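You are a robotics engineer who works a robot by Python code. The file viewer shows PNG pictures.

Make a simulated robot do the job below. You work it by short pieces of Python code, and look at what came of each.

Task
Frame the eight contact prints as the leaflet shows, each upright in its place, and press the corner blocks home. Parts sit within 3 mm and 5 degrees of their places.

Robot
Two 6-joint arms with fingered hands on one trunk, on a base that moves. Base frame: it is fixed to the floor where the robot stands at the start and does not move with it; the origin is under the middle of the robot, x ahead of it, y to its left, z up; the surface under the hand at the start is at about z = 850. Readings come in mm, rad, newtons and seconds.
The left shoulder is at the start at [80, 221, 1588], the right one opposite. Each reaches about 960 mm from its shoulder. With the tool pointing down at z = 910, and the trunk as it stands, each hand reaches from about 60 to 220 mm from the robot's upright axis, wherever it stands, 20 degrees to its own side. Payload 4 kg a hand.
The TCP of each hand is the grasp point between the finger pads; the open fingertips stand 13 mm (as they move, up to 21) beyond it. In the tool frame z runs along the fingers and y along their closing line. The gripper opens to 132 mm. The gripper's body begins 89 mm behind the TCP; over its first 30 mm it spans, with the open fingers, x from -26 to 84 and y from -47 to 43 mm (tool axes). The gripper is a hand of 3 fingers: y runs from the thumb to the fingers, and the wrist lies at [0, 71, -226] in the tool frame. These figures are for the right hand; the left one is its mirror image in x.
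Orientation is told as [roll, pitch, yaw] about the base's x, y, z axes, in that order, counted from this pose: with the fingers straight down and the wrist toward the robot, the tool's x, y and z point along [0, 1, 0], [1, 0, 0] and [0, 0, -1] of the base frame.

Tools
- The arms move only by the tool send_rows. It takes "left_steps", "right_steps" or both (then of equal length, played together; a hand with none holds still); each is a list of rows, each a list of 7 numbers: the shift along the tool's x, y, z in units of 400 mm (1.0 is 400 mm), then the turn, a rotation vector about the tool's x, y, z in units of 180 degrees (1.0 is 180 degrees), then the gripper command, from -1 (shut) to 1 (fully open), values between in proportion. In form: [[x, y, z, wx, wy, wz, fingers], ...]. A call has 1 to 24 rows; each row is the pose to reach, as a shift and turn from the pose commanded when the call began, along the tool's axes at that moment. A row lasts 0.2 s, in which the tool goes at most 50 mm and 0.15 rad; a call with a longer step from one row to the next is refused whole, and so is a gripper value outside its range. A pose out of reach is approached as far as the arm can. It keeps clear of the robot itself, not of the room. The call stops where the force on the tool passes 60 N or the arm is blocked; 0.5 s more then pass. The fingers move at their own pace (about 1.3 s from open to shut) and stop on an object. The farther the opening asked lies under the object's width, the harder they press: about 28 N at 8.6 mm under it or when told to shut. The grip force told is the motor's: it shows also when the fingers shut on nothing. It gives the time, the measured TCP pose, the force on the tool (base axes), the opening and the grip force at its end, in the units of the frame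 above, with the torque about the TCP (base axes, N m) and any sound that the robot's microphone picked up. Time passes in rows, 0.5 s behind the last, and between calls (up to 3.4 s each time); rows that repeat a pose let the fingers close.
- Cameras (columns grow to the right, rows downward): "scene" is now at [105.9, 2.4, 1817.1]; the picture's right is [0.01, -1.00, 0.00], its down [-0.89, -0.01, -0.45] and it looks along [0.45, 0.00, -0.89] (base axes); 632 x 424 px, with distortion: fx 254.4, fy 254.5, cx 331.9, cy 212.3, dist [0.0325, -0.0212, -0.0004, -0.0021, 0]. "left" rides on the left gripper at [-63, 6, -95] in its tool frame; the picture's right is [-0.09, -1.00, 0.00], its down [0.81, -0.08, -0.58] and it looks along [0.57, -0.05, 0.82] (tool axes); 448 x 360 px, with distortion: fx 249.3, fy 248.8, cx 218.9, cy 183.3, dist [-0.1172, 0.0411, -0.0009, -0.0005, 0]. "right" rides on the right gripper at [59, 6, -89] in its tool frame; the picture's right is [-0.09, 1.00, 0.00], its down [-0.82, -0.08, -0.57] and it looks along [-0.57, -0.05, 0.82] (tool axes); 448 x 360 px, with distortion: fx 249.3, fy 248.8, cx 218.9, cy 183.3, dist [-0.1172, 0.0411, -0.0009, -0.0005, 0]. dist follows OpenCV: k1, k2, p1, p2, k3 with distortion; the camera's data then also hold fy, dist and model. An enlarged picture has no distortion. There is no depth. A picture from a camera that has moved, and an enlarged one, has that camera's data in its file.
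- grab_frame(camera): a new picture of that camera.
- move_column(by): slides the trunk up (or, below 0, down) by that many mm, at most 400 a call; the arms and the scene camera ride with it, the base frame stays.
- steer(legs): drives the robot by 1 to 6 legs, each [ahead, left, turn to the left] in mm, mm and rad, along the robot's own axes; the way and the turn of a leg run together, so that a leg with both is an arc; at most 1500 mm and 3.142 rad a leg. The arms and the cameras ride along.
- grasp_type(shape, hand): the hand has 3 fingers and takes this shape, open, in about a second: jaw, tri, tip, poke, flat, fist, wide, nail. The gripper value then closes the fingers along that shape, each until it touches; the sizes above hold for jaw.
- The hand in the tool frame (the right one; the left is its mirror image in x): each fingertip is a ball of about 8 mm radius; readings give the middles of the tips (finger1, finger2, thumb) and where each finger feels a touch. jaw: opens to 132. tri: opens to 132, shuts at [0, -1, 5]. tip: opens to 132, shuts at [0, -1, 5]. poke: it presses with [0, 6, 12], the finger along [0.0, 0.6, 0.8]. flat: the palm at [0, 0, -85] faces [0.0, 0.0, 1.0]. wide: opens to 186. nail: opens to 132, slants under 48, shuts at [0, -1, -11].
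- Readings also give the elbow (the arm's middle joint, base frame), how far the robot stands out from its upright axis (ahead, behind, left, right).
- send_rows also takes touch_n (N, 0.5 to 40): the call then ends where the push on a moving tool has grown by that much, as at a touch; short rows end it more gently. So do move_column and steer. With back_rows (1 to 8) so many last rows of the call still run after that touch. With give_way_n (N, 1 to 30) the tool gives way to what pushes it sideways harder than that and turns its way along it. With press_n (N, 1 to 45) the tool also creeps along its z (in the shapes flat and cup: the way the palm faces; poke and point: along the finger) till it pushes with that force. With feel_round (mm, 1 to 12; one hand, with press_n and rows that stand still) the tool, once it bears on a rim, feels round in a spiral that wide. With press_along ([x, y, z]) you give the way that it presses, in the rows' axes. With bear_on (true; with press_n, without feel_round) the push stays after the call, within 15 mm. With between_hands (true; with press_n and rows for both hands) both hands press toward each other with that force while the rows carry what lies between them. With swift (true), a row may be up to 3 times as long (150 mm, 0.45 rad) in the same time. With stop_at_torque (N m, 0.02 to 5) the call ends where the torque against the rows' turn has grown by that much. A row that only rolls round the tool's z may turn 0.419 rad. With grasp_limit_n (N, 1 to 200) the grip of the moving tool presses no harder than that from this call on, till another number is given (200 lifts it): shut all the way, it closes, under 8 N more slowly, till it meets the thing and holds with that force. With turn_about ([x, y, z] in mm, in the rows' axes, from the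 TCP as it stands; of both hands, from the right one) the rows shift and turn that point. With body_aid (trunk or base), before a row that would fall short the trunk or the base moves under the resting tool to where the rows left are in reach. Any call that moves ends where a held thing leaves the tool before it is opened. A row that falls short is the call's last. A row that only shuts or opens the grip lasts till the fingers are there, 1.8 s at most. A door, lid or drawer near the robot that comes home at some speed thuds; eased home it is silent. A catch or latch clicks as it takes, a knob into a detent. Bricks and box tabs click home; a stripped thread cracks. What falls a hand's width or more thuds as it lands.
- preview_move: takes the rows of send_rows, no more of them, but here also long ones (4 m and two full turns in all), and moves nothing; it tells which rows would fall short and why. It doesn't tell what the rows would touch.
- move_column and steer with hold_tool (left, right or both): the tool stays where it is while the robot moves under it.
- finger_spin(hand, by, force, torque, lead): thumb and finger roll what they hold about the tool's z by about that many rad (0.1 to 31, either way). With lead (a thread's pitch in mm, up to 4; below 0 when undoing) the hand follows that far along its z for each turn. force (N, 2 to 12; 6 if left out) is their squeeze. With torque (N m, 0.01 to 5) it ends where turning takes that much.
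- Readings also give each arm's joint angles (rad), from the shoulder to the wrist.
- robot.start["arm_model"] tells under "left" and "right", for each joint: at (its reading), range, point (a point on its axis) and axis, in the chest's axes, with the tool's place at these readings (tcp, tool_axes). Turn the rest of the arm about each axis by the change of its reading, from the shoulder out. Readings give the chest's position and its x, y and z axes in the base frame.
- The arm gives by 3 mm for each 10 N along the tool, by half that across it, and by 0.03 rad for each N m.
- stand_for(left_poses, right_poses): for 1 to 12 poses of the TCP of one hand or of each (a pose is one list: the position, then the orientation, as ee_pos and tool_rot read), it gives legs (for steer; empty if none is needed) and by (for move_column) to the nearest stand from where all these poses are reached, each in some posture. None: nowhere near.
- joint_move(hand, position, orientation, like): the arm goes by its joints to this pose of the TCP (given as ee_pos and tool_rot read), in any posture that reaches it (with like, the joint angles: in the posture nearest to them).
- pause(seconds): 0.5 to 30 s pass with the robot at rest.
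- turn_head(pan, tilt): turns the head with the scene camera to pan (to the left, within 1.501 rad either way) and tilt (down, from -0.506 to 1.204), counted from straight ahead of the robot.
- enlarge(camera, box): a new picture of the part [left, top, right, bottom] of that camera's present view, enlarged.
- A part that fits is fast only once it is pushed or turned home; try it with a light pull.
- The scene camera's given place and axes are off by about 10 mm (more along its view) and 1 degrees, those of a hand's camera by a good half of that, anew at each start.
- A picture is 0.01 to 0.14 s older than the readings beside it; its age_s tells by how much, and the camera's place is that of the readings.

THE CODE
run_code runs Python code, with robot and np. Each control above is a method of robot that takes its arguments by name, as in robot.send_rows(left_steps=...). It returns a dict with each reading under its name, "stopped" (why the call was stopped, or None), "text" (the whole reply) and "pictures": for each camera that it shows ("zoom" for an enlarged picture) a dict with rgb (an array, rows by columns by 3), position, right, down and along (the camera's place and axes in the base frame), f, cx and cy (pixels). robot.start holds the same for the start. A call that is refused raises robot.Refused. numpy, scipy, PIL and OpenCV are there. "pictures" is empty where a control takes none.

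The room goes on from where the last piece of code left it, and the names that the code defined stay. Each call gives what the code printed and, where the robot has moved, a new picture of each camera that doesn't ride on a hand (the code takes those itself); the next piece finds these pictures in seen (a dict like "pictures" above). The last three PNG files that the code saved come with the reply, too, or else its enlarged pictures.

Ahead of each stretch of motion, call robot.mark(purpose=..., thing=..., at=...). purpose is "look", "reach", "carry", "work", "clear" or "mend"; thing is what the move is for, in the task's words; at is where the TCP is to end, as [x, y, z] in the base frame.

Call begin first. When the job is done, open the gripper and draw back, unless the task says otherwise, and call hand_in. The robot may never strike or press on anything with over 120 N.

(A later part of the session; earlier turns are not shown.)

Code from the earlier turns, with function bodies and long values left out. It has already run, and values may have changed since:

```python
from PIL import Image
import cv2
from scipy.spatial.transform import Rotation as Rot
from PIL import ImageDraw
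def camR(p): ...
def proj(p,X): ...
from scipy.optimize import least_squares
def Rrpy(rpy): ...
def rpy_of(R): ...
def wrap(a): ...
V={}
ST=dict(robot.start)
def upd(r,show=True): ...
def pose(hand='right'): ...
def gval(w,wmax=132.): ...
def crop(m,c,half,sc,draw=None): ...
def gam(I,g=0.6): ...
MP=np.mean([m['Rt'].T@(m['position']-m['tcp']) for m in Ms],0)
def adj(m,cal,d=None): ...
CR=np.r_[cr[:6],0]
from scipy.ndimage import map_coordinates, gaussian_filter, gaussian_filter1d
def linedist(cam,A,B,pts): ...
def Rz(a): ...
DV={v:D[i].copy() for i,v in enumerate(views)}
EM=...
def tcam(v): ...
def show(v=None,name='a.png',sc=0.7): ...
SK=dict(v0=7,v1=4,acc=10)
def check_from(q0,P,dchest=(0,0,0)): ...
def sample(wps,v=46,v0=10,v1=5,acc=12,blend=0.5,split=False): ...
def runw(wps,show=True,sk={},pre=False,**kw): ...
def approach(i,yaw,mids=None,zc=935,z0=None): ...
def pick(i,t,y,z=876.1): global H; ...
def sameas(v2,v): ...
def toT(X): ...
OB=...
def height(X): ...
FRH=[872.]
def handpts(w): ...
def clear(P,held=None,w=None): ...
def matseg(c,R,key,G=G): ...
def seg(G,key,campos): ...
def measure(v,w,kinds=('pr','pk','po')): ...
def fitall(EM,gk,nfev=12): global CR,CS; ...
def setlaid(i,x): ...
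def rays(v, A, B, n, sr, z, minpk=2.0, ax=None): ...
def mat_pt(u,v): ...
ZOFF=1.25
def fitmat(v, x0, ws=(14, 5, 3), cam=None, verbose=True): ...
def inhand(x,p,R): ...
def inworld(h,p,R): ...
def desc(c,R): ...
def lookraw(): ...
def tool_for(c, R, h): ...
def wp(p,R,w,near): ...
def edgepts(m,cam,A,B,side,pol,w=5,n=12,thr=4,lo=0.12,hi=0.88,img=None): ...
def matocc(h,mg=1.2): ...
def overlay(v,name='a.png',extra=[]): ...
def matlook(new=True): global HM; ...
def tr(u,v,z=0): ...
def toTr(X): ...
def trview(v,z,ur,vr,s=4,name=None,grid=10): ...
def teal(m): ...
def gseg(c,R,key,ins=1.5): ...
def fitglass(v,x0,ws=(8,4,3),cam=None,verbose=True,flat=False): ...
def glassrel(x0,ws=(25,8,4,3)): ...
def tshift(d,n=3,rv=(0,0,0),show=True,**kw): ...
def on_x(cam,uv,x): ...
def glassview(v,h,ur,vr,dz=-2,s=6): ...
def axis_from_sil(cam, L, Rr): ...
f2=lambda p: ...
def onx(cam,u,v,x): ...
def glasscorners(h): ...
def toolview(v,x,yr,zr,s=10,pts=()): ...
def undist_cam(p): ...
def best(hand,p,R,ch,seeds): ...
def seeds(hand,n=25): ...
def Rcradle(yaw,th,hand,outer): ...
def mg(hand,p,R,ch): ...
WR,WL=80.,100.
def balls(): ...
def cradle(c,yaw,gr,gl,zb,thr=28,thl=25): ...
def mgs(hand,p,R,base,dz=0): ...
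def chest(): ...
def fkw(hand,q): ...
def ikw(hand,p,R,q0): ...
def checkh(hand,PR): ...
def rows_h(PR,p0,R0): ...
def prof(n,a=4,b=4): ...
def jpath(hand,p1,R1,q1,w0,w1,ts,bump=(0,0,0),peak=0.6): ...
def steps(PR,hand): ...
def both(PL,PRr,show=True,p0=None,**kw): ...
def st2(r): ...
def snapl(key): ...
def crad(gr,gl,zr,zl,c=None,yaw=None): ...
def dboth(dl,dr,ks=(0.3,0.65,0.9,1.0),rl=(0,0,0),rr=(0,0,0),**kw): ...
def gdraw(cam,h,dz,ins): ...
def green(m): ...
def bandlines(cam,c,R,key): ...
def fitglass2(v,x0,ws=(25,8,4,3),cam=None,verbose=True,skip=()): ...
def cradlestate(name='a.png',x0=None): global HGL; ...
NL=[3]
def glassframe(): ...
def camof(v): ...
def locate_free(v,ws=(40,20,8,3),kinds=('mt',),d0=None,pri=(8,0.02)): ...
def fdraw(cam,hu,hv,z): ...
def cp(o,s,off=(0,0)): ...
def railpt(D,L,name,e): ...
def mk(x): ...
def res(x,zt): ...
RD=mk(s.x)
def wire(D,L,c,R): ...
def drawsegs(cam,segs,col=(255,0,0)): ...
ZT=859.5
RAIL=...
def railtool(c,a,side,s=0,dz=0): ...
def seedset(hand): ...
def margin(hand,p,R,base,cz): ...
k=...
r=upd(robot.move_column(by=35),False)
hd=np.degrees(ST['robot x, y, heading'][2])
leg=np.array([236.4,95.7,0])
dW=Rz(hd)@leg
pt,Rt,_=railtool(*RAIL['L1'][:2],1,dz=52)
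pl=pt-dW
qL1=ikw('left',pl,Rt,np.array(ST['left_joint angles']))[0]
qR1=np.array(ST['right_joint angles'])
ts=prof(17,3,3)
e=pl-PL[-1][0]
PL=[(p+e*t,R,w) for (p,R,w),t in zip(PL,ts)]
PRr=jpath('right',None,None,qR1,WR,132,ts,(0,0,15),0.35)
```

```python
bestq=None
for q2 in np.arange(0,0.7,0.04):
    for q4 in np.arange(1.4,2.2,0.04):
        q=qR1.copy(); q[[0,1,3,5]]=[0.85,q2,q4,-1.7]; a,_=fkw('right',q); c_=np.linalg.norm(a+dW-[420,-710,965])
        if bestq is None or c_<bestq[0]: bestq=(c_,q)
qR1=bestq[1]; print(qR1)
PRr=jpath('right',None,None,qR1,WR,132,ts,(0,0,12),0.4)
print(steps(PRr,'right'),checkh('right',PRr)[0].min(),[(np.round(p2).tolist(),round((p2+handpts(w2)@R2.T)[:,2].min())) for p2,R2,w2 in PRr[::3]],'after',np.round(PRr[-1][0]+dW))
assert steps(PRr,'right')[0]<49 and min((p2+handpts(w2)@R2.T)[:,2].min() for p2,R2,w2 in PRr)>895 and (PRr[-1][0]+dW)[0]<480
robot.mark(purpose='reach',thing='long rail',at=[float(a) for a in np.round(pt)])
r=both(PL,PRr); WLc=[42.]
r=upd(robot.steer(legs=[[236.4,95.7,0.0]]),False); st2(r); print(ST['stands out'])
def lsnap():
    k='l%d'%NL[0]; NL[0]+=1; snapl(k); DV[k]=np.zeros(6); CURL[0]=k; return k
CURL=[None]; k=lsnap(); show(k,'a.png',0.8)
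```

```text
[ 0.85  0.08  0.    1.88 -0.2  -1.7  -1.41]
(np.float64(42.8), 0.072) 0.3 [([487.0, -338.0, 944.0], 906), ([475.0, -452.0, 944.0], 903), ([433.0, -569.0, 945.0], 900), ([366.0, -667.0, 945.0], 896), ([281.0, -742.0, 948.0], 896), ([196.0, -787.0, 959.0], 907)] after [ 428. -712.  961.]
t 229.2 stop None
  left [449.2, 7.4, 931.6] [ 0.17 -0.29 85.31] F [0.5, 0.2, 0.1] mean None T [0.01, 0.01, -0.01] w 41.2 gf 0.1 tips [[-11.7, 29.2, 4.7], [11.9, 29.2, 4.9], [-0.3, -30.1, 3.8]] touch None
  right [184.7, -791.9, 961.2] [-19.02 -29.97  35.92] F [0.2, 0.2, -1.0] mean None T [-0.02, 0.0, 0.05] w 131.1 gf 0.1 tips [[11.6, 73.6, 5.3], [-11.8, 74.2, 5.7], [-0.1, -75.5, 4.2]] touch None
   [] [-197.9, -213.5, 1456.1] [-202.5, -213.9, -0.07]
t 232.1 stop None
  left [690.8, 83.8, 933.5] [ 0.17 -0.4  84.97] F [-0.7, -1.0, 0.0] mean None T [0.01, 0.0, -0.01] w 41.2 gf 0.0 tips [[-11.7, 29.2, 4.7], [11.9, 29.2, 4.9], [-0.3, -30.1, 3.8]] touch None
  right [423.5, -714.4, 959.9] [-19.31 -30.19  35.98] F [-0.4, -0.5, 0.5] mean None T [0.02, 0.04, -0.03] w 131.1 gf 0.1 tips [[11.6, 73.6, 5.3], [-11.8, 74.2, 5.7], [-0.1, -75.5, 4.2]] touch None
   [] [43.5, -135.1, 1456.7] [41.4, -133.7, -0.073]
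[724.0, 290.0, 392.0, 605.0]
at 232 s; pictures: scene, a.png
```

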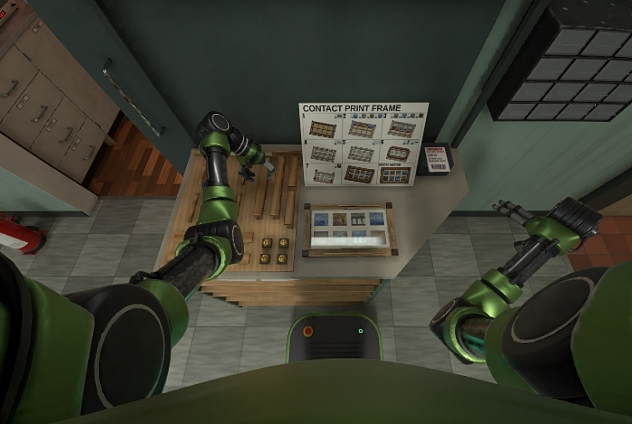

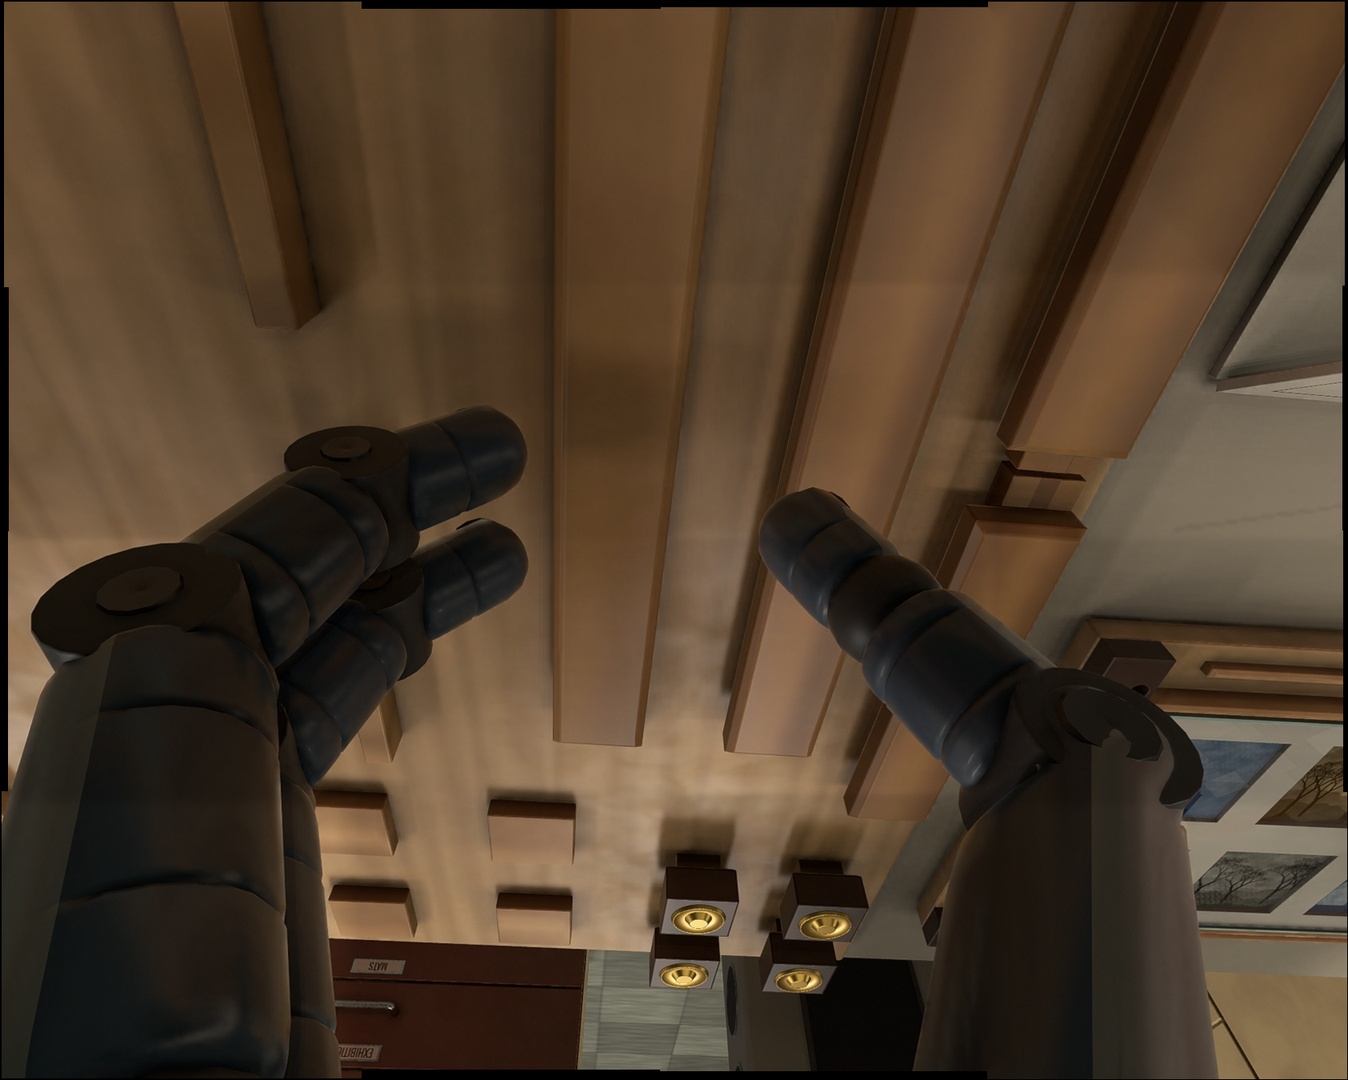

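```python
cs=[]
for kl,d0 in[('l7',DV['l8']),('l8',DV['l8']),('l9',DV['l9']),('l10',DV['l10'])]:
    locate_free(kl,ws=(14,6,3),d0=d0); Rc=camR(V[kl]); cs.append(np.r_[Rc.T@(DV[kl][:3]-[0.3,0.76,0]),Rc.T@DV[kl][3:]])
print(np.round(np.array(cs)*[1,1,1,57.3,57.3,57.3],2)); CL=np.mean(cs,0)
for kl in('l7','l8','l9','l10'): locate_free(kl,ws=(8,3),pri=(1,0.0012))
# nominal mount of the left camera in its tool frame
ms=[(V[k]['Rt'].T@(V[k]['position']-V[k]['tcp']),V[k]['Rt'].T@camR(V[k])) for k in V if k[0]=='l']
MPL=np.mean([a for a,b in ms],0); U,_,Vt=np.linalg.svd(np.mean([b for a,b in ms],0)); MRL=U@Vt; print(MPL,np.std([a for a,b in ms],0))
def tcaml(v): o=dict(V[v]); o.update(position=MPL,right=MRL[:,0],down=MRL[:,1],along=MRL[:,2]); return adj(o,CL)
def toolofl(v):
    c=camof(v); t=tcaml(v); R=camR(c)@camR(t).T; return c['position']-R@t['position'],R
k=CURL[0]; cam=camof(k); dr=[]
for n_,(c,a,L) in RAIL.items(): dr+=drawsegs(cam,wire(RD,L,c,Rz(a)))
t=tcaml(k)
for tp in[[-12,29.1,5.15-ZOFF],[12,29.1,5.15-ZOFF],[0,-30.1,3.9-ZOFF]]:
    c_=np.array(tp); d_=c_-t['position']; e1=np.cross(d_,[0,0,1.]); e1/=np.linalg.norm(e1); e2=np.cross(d_,e1); e2/=np.linalg.norm(e2)
    dr.append((proj(t,[c_+8*(np.cos(a)*e1+np.sin(a)*e2) for a in np.linspace(0,6.3,40)]),(0,255,0)))
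gam(crop(V[k],(960,720),(520,400),1.35,dr)).save('a.png')
```

```text
located l7 15 res 0.07 out 0 [ 4.06 -1.39  4.38] [-0.35  0.46 -0.42]
located l8 15 res 0.07 out 0 [ 4.13 -3.08  3.96] [-0.35  0.53 -0.29]
located l9 15 res 0.08 out 0 [ 2.44 -2.52  4.81] [-0.36  0.37 -0.31]
located l10 15 res 0.05 out 0 [ 3.87 -1.65  5.38] [-0.34  0.55 -0.34]
[[ 4.36 -1.4  -4.12 -0.63  0.2   0.27]
 [ 5.48 -2.34 -3.1  -0.61  0.3   0.15]
 [ 5.46 -0.36 -2.93 -0.49  0.25  0.24]
 [ 5.09 -0.97 -4.54 -0.65  0.28  0.17]]
located l7 15 res 0.06 out 0 [ 0.64  1.54 -0.19] [ 0.01 -0.01 -0.08]
located l8 15 res 0.08 out 0 [ 0.76 -0.16 -0.63] [0.   0.01 0.05]
located l9 15 res 0.09 out 0 [-0.68  0.36  0.09] [-0.01 -0.03  0.02]
located l10 15 res 0.08 out 0 [0.48 1.27 0.76] [0.   0.03 0.01]
[-64.29   6.87 -95.64] [0.65 0.8  0.79]
at 232 s; pictures: a.png
```

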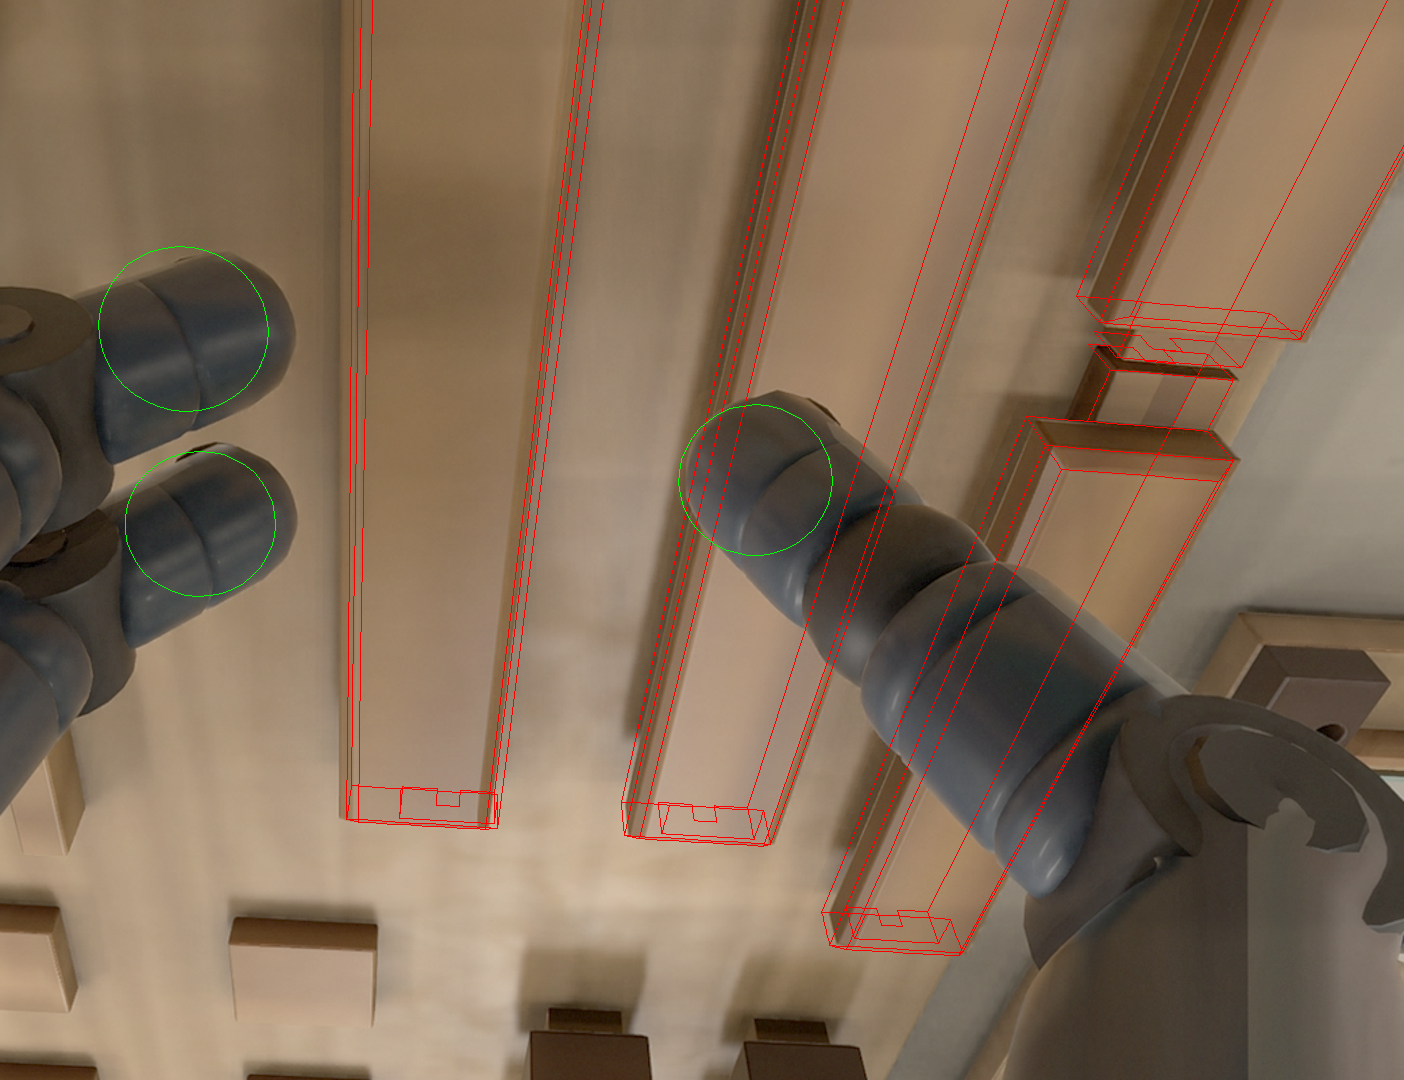

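```python
print([(k_,np.round(V[k_]['tips'][:,1],1).tolist()) for k_ in V if k_[0]=='r' and 'tips' in V[k_] and abs(V[k_]['tips'][0,1])<36][:40])
def tipcirc(t,tips):
    dr=[]
    for tp in tips:
        c_=np.array(tp,float)-[0,0,ZOFF]; d_=c_-t['position']; e1=np.cross(d_,[0,0,1.]); e1/=np.linalg.norm(e1); e2=np.cross(d_,e1); e2/=np.linalg.norm(e2)
        dr.append((proj(t,[c_+8*(np.cos(a)*e1+np.sin(a)*e2) for a in np.linspace(0,6.3,40)]),(0,255,0)))
    return dr
def tipview(v,t,a,sx,s=9):
    # tool-frame view on the plane z=4, mirrored for the left
    xs=np.arange(30,-30,-1/s); ys=np.arange(-a-22,a+22,1/s); Y,X=np.meshgrid(ys,xs); P=np.stack([sx*X.ravel(),Y.ravel(),np.full(X.size,4-ZOFF)],1)
    uv=proj(t,P).astype(np.float32).reshape(X.shape+(2,)); I=gam(Image.fromarray(cv2.remap(V[v]['rgb'],uv[...,0],uv[...,1],cv2.INTER_CUBIC)),0.5); d=ImageDraw.Draw(I)
    for x in range(-20,30,10): d.line([(0,(30-x)*s),(I.width,(30-x)*s)],fill=(0,255,0))
    for y in(-a,-a+8,0,a-8,a): d.line([((y+a+22)*s,0),((y+a+22)*s,I.height)],fill=(255,255,0))
    return I
W=Image.new('RGB',(1440,1080))
W.paste(tipview('r76',tcam('r76'),48,1),(0,0)); W.paste(tipview('l0',tcaml('l0'),58,-1),(0,540)); W.save('a.png')
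print(MP,CR)
```

```text
[('r6', [34.9, 34.1, -35.3]), ('r7', [33.4, 34.1, -35.3]), ('r8', [33.4, 34.1, -35.3]), ('r12', [33.2, 33.4, -35.2]), ('r13', [33.2, 33.4, -35.2]), ('r14', [33.2, 33.4, -35.2]), ('r18', [33.6, 34.8, -34.8]), ('r19', [33.6, 34.8, -34.8]), ('r20', [33.6, 34.8, -34.8]), ('r24', [34.3, 33.4, -34.3]), ('r25', [34.3, 33.4, -34.3]), ('r26', [34.3, 33.4, -34.3]), ('r30', [34.4, 34.2, -34.7]), ('r31', [34.4, 34.2, -34.7]), ('r32', [34.4, 34.2, -34.7]), ('r36', [34.2, 34.0, -34.2]), ('r37', [34.2, 34.0, -34.2]), ('r38', [34.2, 34.0, -34.2]), ('r42', [33.5, 34.2, -34.6]), ('r43', [33.5, 34.2, -34.6]), ('r44', [33.5, 34.2, -34.6]), ('r48', [35.0, 34.6, -35.1]), ('r49', [34.3, 33.8, -35.1]), ('r50', [34.3, 33.8, -35.1])]
[ 59.33   4.62 -89.04] [ -1.16  -0.62 -22.41   0.    -0.     0.01   0.  ]
at 232 s; pictures: a.png
```

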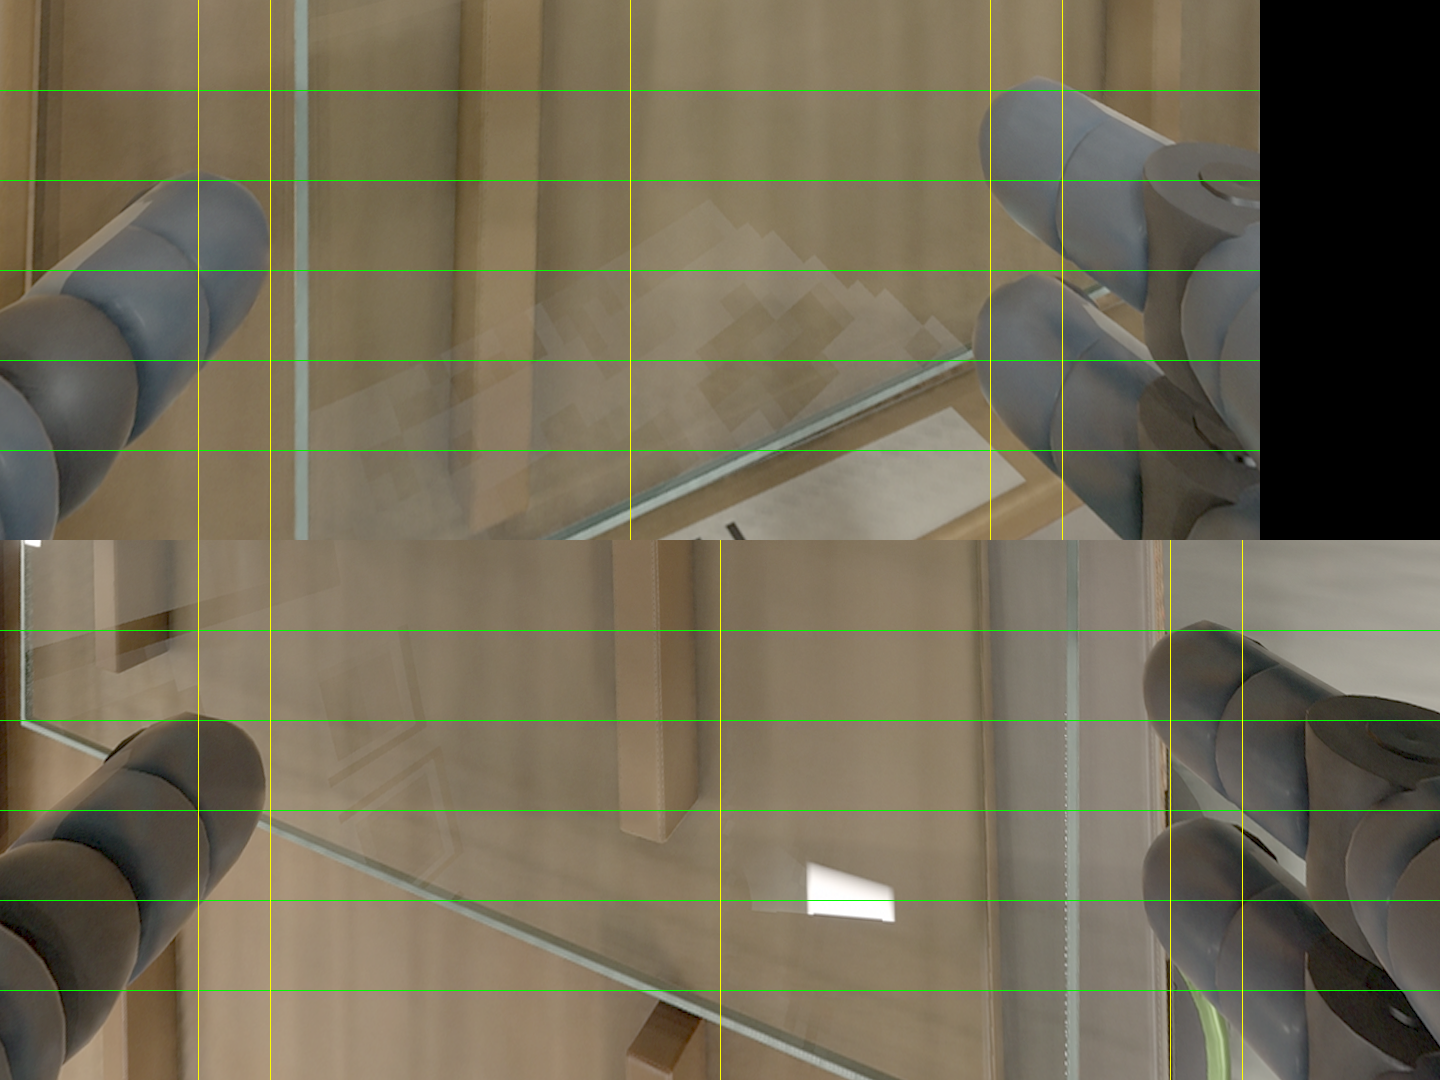

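```python
MPL=MPL+[0,0.95,0]
def rail_inside(L,D=RD,e=0.12):
    def f(X):
        a,b,z=abs(X[...,0]),X[...,1],X[...,2]; l=L-D['t']; over=np.maximum(0,z-(D['H']-D['c']))
        top=(a<l-e-over)&(b>-D['wb']+e+over)&(b<D['wl']-e-over)&(z>D['hb']+e)&(z<D['H']-e)
        base=(a<L-e)&(abs(b)<D['wb']-e)&(z>e)&(z<D['hb']-e)
        mid=(a<l-e)&(abs(b)<D['wb']-e)&(z>e)&(z<D['hb']+1)
        return top|base|mid
    return f
def rail_edges(L,D=RD):
    E=[]
    for e in(-1,1):
        for a,b in[('fo','fl'),('co','cl'),('bo','bl'),('to','ti'),('to','bo'),('ti','si'),('zo','zi')]: E.append((railpt(D,L,a,e),railpt(D,L,b,e),a+b))
    for n in('fo','fl','co','cl','zo','bl'):
        A,B=railpt(D,L,n,-1),railpt(D,L,n,1); m_=int(round(2*L/32))
        for i in range(m_): E.append((A+(B-A)*i/m_,A+(B-A)*(i+1)/m_,n))
    return E
def handmask(v):
    # rough silhouette of the three digits in the picture
    t=tcaml(v) if v[0]=='l' else tcam(v); a=V[v].get('w',40)/2+8; M=np.zeros(V[v]['rgb'].shape[:2],np.uint8)
    for x,s in((-12,1),(12,1),(0,-1)):
        ch_=np.array([[x,s*a,5],[x,s*a,-20],[x,s*(a*0.5+24),-50],[x,s*34,-85]],float); rr=[9.5,11,14,16] if s>0 else [10,12,15,17]
        for i in range(3):
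            for u in np.linspace(0,1,8):
                P=ch_[i]+(ch_[i+1]-ch_[i])*u; d=(P-t['position'])@t['along']
                if d>15: uv=proj(t,P)[0]; cv2.circle(M,(int(uv[0]),int(uv[1])),int(t['f']*(rr[i]+(rr[i+1]-rr[i])*u)/d*np.linalg.norm(P-t['position'])/d),1,-1)
    return M>0
GR={}
def grads(v):
    if v not in GR:
        a=np.log(V[v]['rgb'].astype(np.float32)+12)*70; GR.clear(); GR[v]=(cv2.GaussianBlur(a,(0,0),0.9),handmask(v) if v[0] in 'lr' else np.zeros(a.shape[:2],bool))
    return GR[v]
def visible(cam,c,R,X,inside):
    o=R.T@(cam['position']-c); d=o-X; d/=np.linalg.norm(d,axis=1)[:,None]; s=np.r_[np.arange(0.3,4,0.3),np.arange(4,45,1.0)]
    return ~inside(X[:,None,:]+d[:,None,:]*s[None,:,None]).any(1)
def profiles(v,cam,c,R,E,inside,w,extra=None):
    img,M=grads(v); H_,W_=M.shape; out=[]; s=np.arange(-w-2,w+2.01,0.5)
    for A,B,nm_ in E:
        X=A+np.outer(np.linspace(0.08,0.92,14),B-A); Xw=c+X@R.T
        if ((Xw-cam['position'])@cam['along']).min()<25: continue
        uv=proj(cam,Xw); ok=(uv[:,0]>w+12)&(uv[:,0]<W_-w-12)&(uv[:,1]>w+12)&(uv[:,1]<H_-w-12)
        if ok.sum()<6: continue
        ok&=visible(cam,c,R,X,inside); ok[ok]&=~M[uv[ok,1].astype(int),uv[ok,0].astype(int)]
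        if extra is not None: ok&=extra(cam,Xw)
        if ok.sum()<6: continue
        d=uv[-1]-uv[0]
        if np.linalg.norm(d)<8: continue
        d/=np.linalg.norm(d); nn=np.array([-d[1],d[0]]); q=uv[ok][:,None,:]+s[None,:,None]*nn
        pr=np.stack([map_coordinates(img[...,j],[q[...,1],q[...,0]],order=1) for j in range(3)],-1).mean(0)
        g=np.linalg.norm(np.gradient(pr,axis=0),axis=1)*2/np.sqrt(3); out.append((A,B,nm_,uv[ok].mean(0),nn,s,g))
    return out
def objfit(v,cam,c,R,E,inside,ws=(9,5,3),pri=(3,3,3,3,3,3),thr=0.8,verbose=True,extra=None,name=''):
    # x: shift (object axes, mm), turn (object axes, deg)
    c0,R0=np.array(c,float),R.copy(); x=np.zeros(6); mk_=lambda y:(c0+R0@y[:3],R0@Rot.from_rotvec(np.radians(y[3:])).as_matrix())
    for w in ws:
        c,R=mk_(x); em=[]
        for A,B,nm_,p,nn,s,g in profiles(v,cam,c,R,E,inside,w,extra):
            gw_=g*np.exp(-0.5*(s/w)**2); k=np.argmax(gw_[3:-3])+3
            while 1<k<len(s)-2 and max(g[k-1],g[k+1])>g[k]: k+=1 if g[k+1]>g[k-1] else -1
            if k<=2 or k>=len(s)-3 or g[k]<thr: continue
            den=g[k-1]-2*g[k]+g[k+1]; em.append((A,B,nm_,p+nn*(s[k]+(0.25*(g[k-1]-g[k+1])/den if den<0 else 0)),min(1,np.sqrt(g[k]/4))))
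        def res(y,raw=False):
            c,R=mk_(y); o=np.array([linedist(cam,c+R@A,c+R@B,p[None])[0] for A,B,_,p,_ in em])
            if raw: return o
            o=o/max(0.6,w/4); return np.r_[np.array([e[4] for e in em])*np.sign(o)*np.sqrt(2*np.log1p(o**2/2)),y/np.array(pri)]
        sol=least_squares(res,x,x_scale='jac'); x=sol.x
    o=res(x,True); sd=np.sqrt(np.diag(np.linalg.inv(sol.jac.T@sol.jac))); EM[v+name]=em
    if verbose:
        from collections import Counter
        print('fit',name,v,dict(Counter(e[2] for e in em)),'res',round(1.48*np.median(abs(o)),2),'out',int((abs(o)>1.5).sum()),'dx',np.round(x,2),'sd',np.round(sd,2))
    return mk_(x)
def railfit(v,c,R,L,cam=None,**kw): return objfit(v,cam or camof(v),c,R,rail_edges(L),rail_inside(L),**kw)
FLAT=(3,3,1.0,0.05,0.05,1)
k=CURL[0]; V[k]['w']=41; RAIL['L1']=(tr(93.6,-166.8,ZT),-4.87,139.2); fits={}
for n_,(c,a,L) in RAIL.items():
    fits[n_]=railfit(k,c,Rz(a),L,pri=FLAT,name=n_); print('   ',desc(*fits[n_]),np.round(toTr(fits[n_][0]),2))
dr=[]
for n_ in RAIL: dr+=drawsegs(camof(k),wire(RD,RAIL[n_][2],*fits[n_]))
I=gam(crop(V[k],(960,600),(560,420),1.25,dr)); I.save('a.png')
print(toolofl(k)[0],ST['left_ee_pos'],np.degrees(rpy_of(toolofl(k)[1])))
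```

```text
fit S1 l11 {'fofl': 1, 'cocl': 1, 'bobl': 1, 'toti': 1, 'tobo': 1, 'tisi': 1, 'zozi': 1, 'fo': 2, 'fl': 1, 'co': 2, 'cl': 1, 'bl': 1} res 0.59 out 1 dx [-0.32 -2.35 -0.8   0.01  0.    0.47] sd [0.37 0.61 0.64 0.05 0.05 0.32]
    at [588.32 -21.29 858.7 ] tilt [0.01 0.  ] yaw -4.38 [  -2.32 -280.05  858.7 ]
fit S2 l11 {'fofl': 1, 'cocl': 1, 'toti': 1, 'tobo': 1, 'tisi': 1, 'fo': 3, 'fl': 3, 'co': 3, 'cl': 3, 'bl': 3} res 1.01 out 3 dx [-0.95 -2.05 -1.01  0.   -0.   -0.14] sd [0.26 0.33 0.46 0.05 0.05 0.12]
    at [745.84 -34.47 858.49] tilt [ 0. -0.] yaw -4.99 [ 155.75 -279.75  858.49]
fit L2 l11 {'fofl': 1, 'fo': 4, 'fl': 4, 'co': 4, 'cl': 5, 'bl': 5} res 0.59 out 2 dx [-2.1  -1.36 -1.6   0.01  0.    0.08] sd [0.6  0.14 0.38 0.05 0.05 0.04]
    at [686.34  23.8  857.9 ] tilt [0.01 0.  ] yaw -4.79 [  91.5  -226.77  857.9 ]
fit L1 l11 {'fofl': 1, 'fo': 7, 'fl': 7, 'co': 7, 'cl': 7} res 1.31 out 9 dx [-1.05  0.42 -0.78 -0.   -0.   -0.03] sd [0.59 0.04 0.38 0.05 0.05 0.04]
    at [692.54  83.88 858.72] tilt [-0. -0.] yaw -4.90 [  92.55 -166.38  858.72]
[691.09  83.45 931.81] [690.8, 83.8, 933.5] [ 0.26 -0.32 85.11]
at 232 s; pictures: a.png
```

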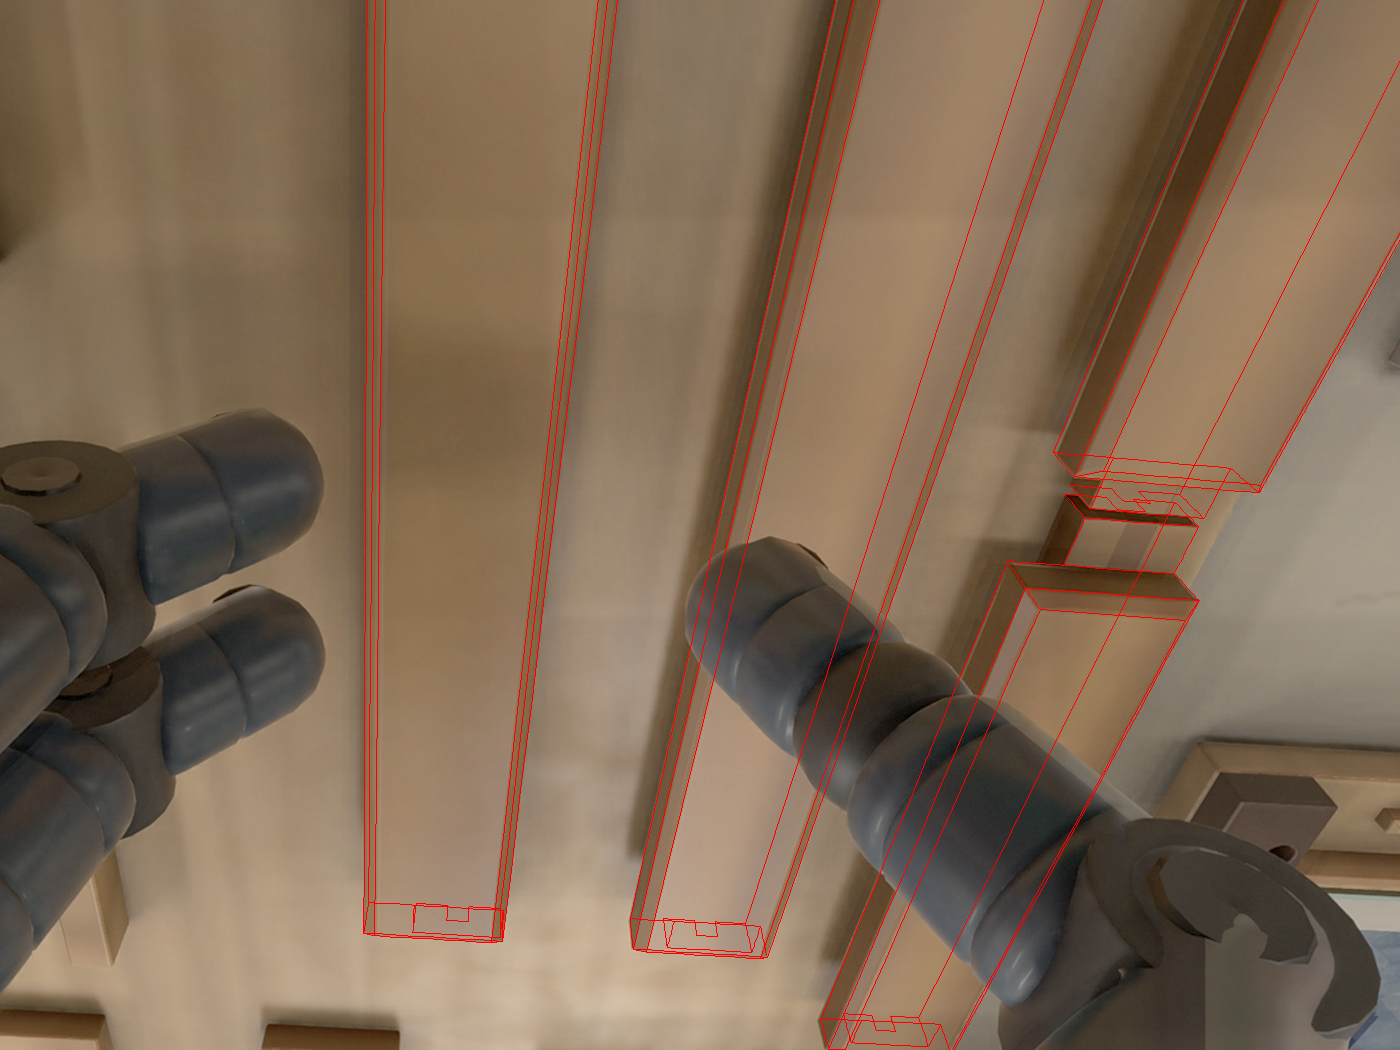

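```python
def peaks(v,c,R,L,names,w=14,cam=None):
    cam=cam or camof(v)
    for A,B,nm_,p,nn,s,g in profiles(v,cam,c,R,rail_edges(L),rail_inside(L),w):
        if nm_ in names:
            M_=c+R@(A+B)/2; sc_=(proj(cam,M_+R[:,1])[0]-proj(cam,M_)[0])@nn if len(nm_)==2 else (proj(cam,M_+R[:,0])[0]-proj(cam,M_)[0])@nn
            print(nm_,round(((A+B)/2)[0]),'px/mm %.1f'%sc_,' '.join('%.2f(%.1f)'%(s[i]/sc_,g[i]) for i in range(1,len(s)-1) if g[i]>g[i-1] and g[i]>=g[i+1] and g[i]>0.7))
peaks(k,*fits['L1'],139.2,('fo','fl','fofl'),w=26); print(); peaks(k,*fits['L2'],139.2,('fo','fl','fofl'),w=22)
W=Image.new('RGB',(1440,720)); cam=camof(k)
for i,n_ in enumerate(('L1','L2')):
    c,R=fits[n_]; W.paste(gam(crop(V[k],proj(cam,c+R@[-125,5,19])[0],(72,72),5)),(i*720,0))
W.save('a.png')
```

```text
fofl -127 px/mm 2.3 0.00(7.9) 1.07(3.2)
fo -113 px/mm -3.8 0.27(11.2) -2.40(16.9)
fo -85 px/mm -4.0 0.25(8.4) -2.47(10.8)
fo -56 px/mm -4.4 0.34(6.3) -1.82(1.4) -2.39(8.8)
fo -28 px/mm -4.8 0.31(4.3) -0.52(0.8) -1.88(1.4) -2.40(8.8) -4.80(0.9) -5.42(0.7)
fo 0 px/mm -5.3 0.19(2.5) -0.57(1.2) -1.89(2.7) -2.46(5.5) -4.54(1.3) -5.11(1.1)
fo 28 px/mm -5.9 0.26(3.0) -0.60(2.1) -1.96(3.0) -2.47(3.8) -4.34(1.1)
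fo 56 px/mm -6.6 0.30(3.1) -0.53(2.1) -1.96(2.8) -2.41(4.5)
fl -113 px/mm -3.8 2.24(11.7) 1.71(1.2) -0.53(5.5)
fl -85 px/mm -4.1 5.37(0.9) 3.17(3.3) 1.83(3.0) 0.37(2.7) -0.49(3.9) -1.22(1.1)
fl -56 px/mm -4.4 5.17(1.4) 3.15(3.3) 1.91(3.5) 0.56(3.2) -0.45(2.6) -1.12(1.7)
fl -28 px/mm -4.9 4.94(1.7) 3.09(2.3) 2.16(4.0) 0.62(3.0) -0.41(2.0) -1.03(2.2)
fl 0 px/mm -5.4 4.66(2.1) 2.98(1.6) 2.24(4.5) 0.56(2.6) 0.09(3.2) -0.28(2.3) -0.93(2.4)
fl 28 px/mm -6.0 4.52(1.9) 3.68(0.8) 2.76(1.3) 2.26(4.4) 0.59(2.0) -0.33(2.5) -0.92(0.8)
fl 56 px/mm -6.7 3.56(1.1) 2.22(3.8) 0.52(1.8) -0.44(3.0)

fofl -127 px/mm 2.3 0.00(5.2) 1.09(4.0)
fo -28 px/mm -4.4 0.45(2.8) -1.35(5.9)
fo 0 px/mm -4.9 0.31(3.9) -1.33(6.7)
fo 28 px/mm -5.4 0.28(4.4) -0.74(0.8) -1.38(6.2)
fo 56 px/mm -6.1 0.25(4.8) -0.57(1.1) -1.39(7.1)
fl -113 px/mm -3.6 5.53(15.1) 4.01(4.1) 3.18(10.0) -0.00(10.7)
fl 0 px/mm -5.1 3.75(2.8) 2.96(8.7) 0.99(2.5) 0.49(2.9) -0.20(5.0)
fl 28 px/mm -5.6 3.65(3.3) 3.02(6.9) 0.89(2.0) 0.53(1.4) -0.18(4.9)
fl 56 px/mm -6.3 3.64(5.6) 3.08(6.5) 0.79(1.4) 0.08(6.3)
at 232 s; pictures: a.png
```

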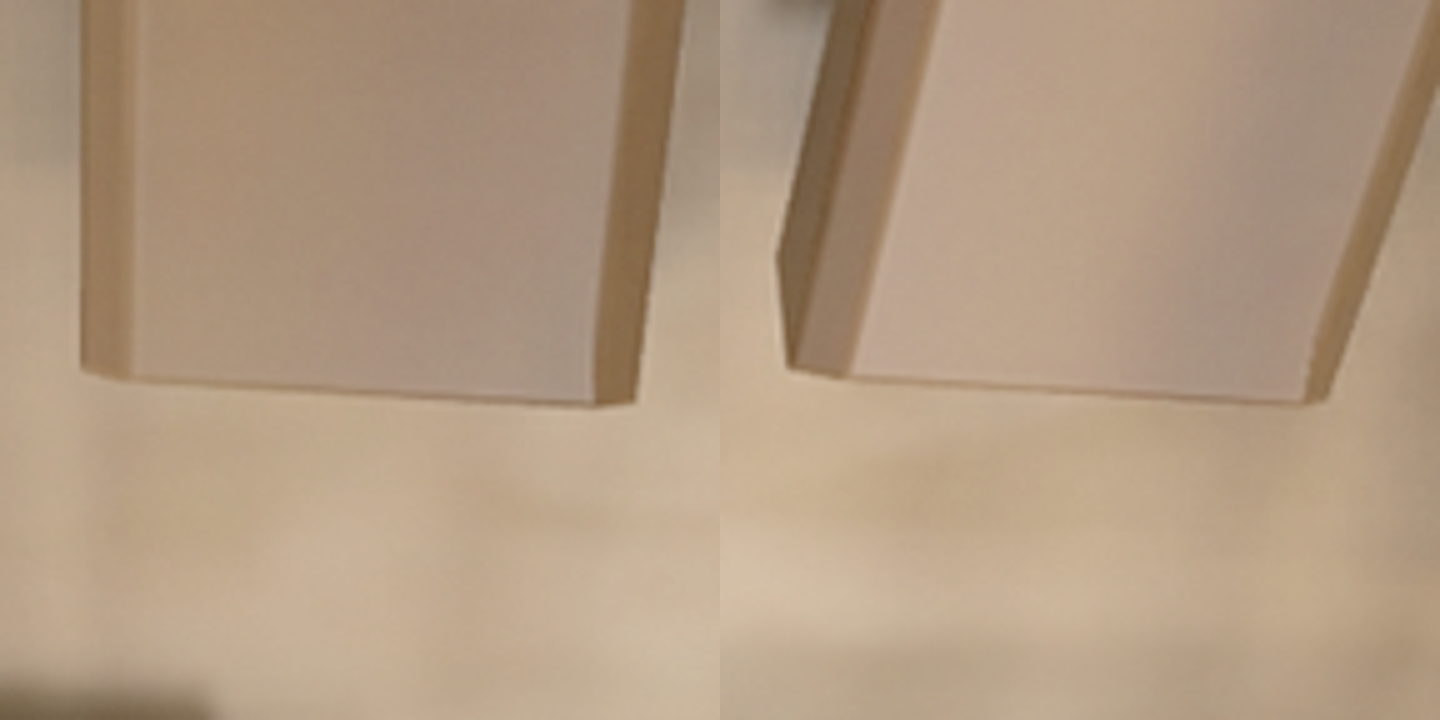

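```python
_re=rail_edges
def rail_edges(L,D=RD):
    E=[]
    for A,B,n in _re(L,D):
        if n in('fo','fl'): continue
        if n=='fofl': s=np.sign(A[0])*0.5; A=A+[s,0,0]; B=B+[s,0,0]
        E.append((A,B,n))
    return E
LY=[85.]
def curl():
    p,R=toolofl(CURL[0]); return wp(p,R,WLc[0],LY[0])
def PRof(P): return [(x[:3],Rrpy(np.radians(x[3:6])),x[6]) for x in P]
def stl(r):
    print('t',r['time'],'stop',r['stopped'],'| L',ST['left_ee_pos'],np.round(np.degrees(ST['left_tool_rot']),2),'F',ST['left_contact_force'],'T',ST['left_wrist_torque'],'w',ST['left_gripper_width'],'gf',ST['left_grip_force'],'touch',r.get('left_touch'),'chest z',ST['chest position'][2])
    ex=[l for l in r['text'].split('\n') if not l.startswith(('left','right','time','trunk','robot','stands','chest','head'))]
    if ex: print('   ',ex)
def lclear(P,held=None):
    out=[]
    for x in P:
        pts=handpts(x[6])*[-1,1,1]; pts=pts if held is None else np.vstack([pts,held]); X=x[:3]+pts@Rrpy(np.radians(x[3:6])).T; out.append((X[:,2]-height(X)).min())
    return np.round(out).astype(int)
def lmove(wps,sk=SK,pre=False,held=None,**kw):
    P,ns=sample(wps,split=True,**sk); w0=np.array(wps[0],float); p0,R0=w0[:3],Rrpy(np.radians(w0[3:6])); PR=PRof(P)
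    Q=[(p0,R0,0)]+PR; da=max(Rot.from_matrix(Q[i][1].T@Q[i+1][1]).magnitude() for i in range(len(PR))); dp=max(np.linalg.norm(Q[i][0]-Q[i+1][0]) for i in range(len(PR)))
    mg_,q=checkh('left',PR)
    if pre:
        print(ns,'step',round(dp,1),round(da,3),'\n margin',mg_.tolist(),'\n clear',lclear(P,held).tolist(),'\n q',np.round(q,2),robot.preview_move(left_steps=rows_h(PR[:ns[0]],p0,R0))['text'].split('\n')[0]); return P
    assert da<0.149 and dp<49.9 and mg_.min()>0.02,(da,dp,mg_.min())
    i=0
    for n in ns:
        r=upd(robot.send_rows(left_steps=rows_h(PR[i:i+n],p0,R0),**kw),False); p0,R0,WLc[0]=PR[i+n-1]; i+=n
        if r['stopped']:
            if i<len(P): stl(r); raise RuntimeError(r['stopped'])
    LY[0]=wps[-1][5]; stl(r); return r
def lgrip(w,limit=None):
    kw={} if limit is None else dict(grasp_limit_n=limit)
    r=upd(robot.send_rows(left_steps=[[0,0,0,0,0,0,gval(w,132.)]],**kw),False); WLc[0]=w; stl(r); return r
def lsnap():
    k='l%d'%NL[0]; NL[0]+=1; snapl(k); DV[k]=np.zeros(6); CURL[0]=k; V[k]['w']=ST['left_gripper_width']; return k
def pickpose(c,R,sd,w,s=0,near=None,dz=0):
    a=np.degrees(np.arctan2(R[1,0],R[0,0])); y=a+90*sd; near=LY[0] if near is None else near
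    return np.r_[c+Rz(a)@[s,5.2+0.5*sd,19.3+dz],0,0,near+wrap(y-near),w]
def railinhand(k,c,R):
    p,Rt=toolofl(k); rel=R.T@(p-c); print('  TCP in rail frame',np.round(rel,2),'finger balls at',round(rel[2]-3.9,2),'tool in rail',np.round(np.degrees(rpy_of(R.T@Rt)),2)); return inhand(np.r_[c,Rot.from_matrix(R).as_rotvec()],p,Rt)
c,R=railfit(k,*fits['L1'],139.2,pri=FLAT,name='L1'); print(desc(c,R))
w0=curl(); w1=pickpose(c,R,1,41); wm=w1.copy(); wm[2]+=22
robot.mark(purpose='reach',thing='long rail',at=[float(a) for a in np.round(w1[:3])])
r=lmove([w0,wm,w1]); k=lsnap()
c,R=railfit(k,c,R,139.2,pri=(3,3,2,0.05,0.3,1),ws=(14,7,3),name='L1'); print(desc(c,R)); railinhand(k,c,R)
def railshow(k,c,R,L,name='a.png'): gam(crop(V[k],(842,675),(842,675),0.8,drawsegs(camof(k),wire(RD,L,c,R)))).save(name)
railshow(k,c,R,139.2)
```

```text
fit L1 l11 {'fofl': 1, 'co': 7, 'cl': 7} res 0.22 out 0 dx [ 0.74 -0.05  0.21  0.   -0.    0.02] sd [0.6  0.04 0.39 0.05 0.05 0.05]
at [693.28  83.77 858.94] tilt [-0.   -0.01] yaw -4.88
t 233.4 stop None | L [693.5, 90.2, 879.8] [-0.17  0.23 85.08] F [-0.4, -0.2, 0.7] T [-0.01, -0.02, -0.05] w 41.2 gf 0.0 touch None chest z 1456.7
fit L1 l12 {'fofl': 1, 'co': 7, 'cl': 7} res 0.24 out 3 dx [ 0.73  0.56  1.31 -0.   -0.07 -0.  ] sd [0.9  0.04 0.23 0.05 0.18 0.04]
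at [694.05  84.27 860.24] tilt [-0.   -0.07] yaw -4.88
  TCP in rail frame [-0.76  5.82 19.17] finger balls at 15.27 tool in rail [-0.18  0.26 89.97]
at 233 s; pictures: scene, a.png
```

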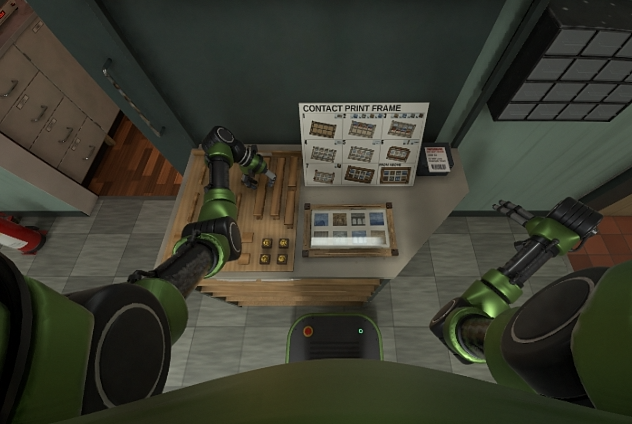

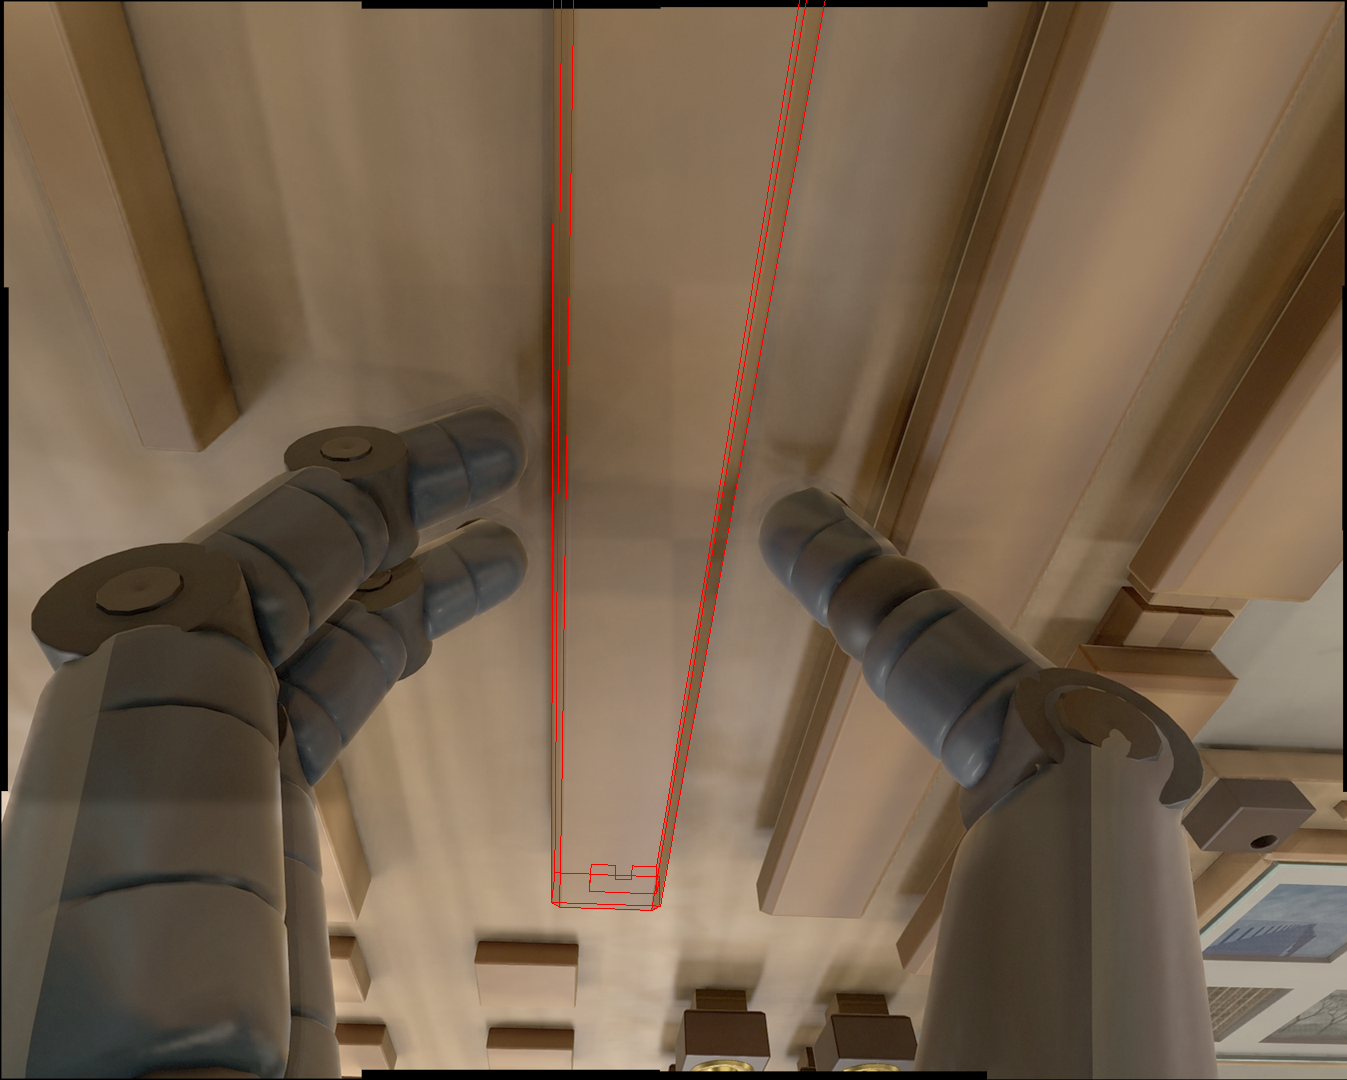

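```python
OB['rails']=OB['rails'][:4]+(880,); OB['blocks']=OB['blocks'][:4]+(895,); FRH[0]=874
r=lgrip(0,10); k=lsnap()
c,R=railfit(k,c,R,139.2,pri=(2,3,1.5,0.3,0.3,1),ws=(12,6,3),name='L1'); print(desc(c,R)); HR=railinhand(k,c,R)
railshow(k,c,R,139.2)
```

```text
t 234.9 stop None | L [693.4, 90.1, 879.4] [-0.23  0.23 84.97] F [-0.3, 0.0, -0.8] T [0.0, 0.0, -0.02] w 27.1 gf 9.8 touch [[-11.7, 15.4, 4.8], [12.1, 16.0, 4.6], [-0.2, -14.7, 3.7]] chest z 1456.7
fit L1 l13 {'fofl': 1, 'co': 6, 'cl': 5} res 0.31 out 1 dx [-0.56 -0.34  0.29  0.   -0.11 -0.14] sd [0.88 0.09 0.24 0.3  0.17 0.04]
at [693.47  83.98 860.53] tilt [-0.   -0.18] yaw -5.02
  TCP in rail frame [-0.25  6.09 18.46] finger balls at 14.56 tool in rail [-0.09  0.25 90.09]
at 235 s; pictures: scene, a.png
```

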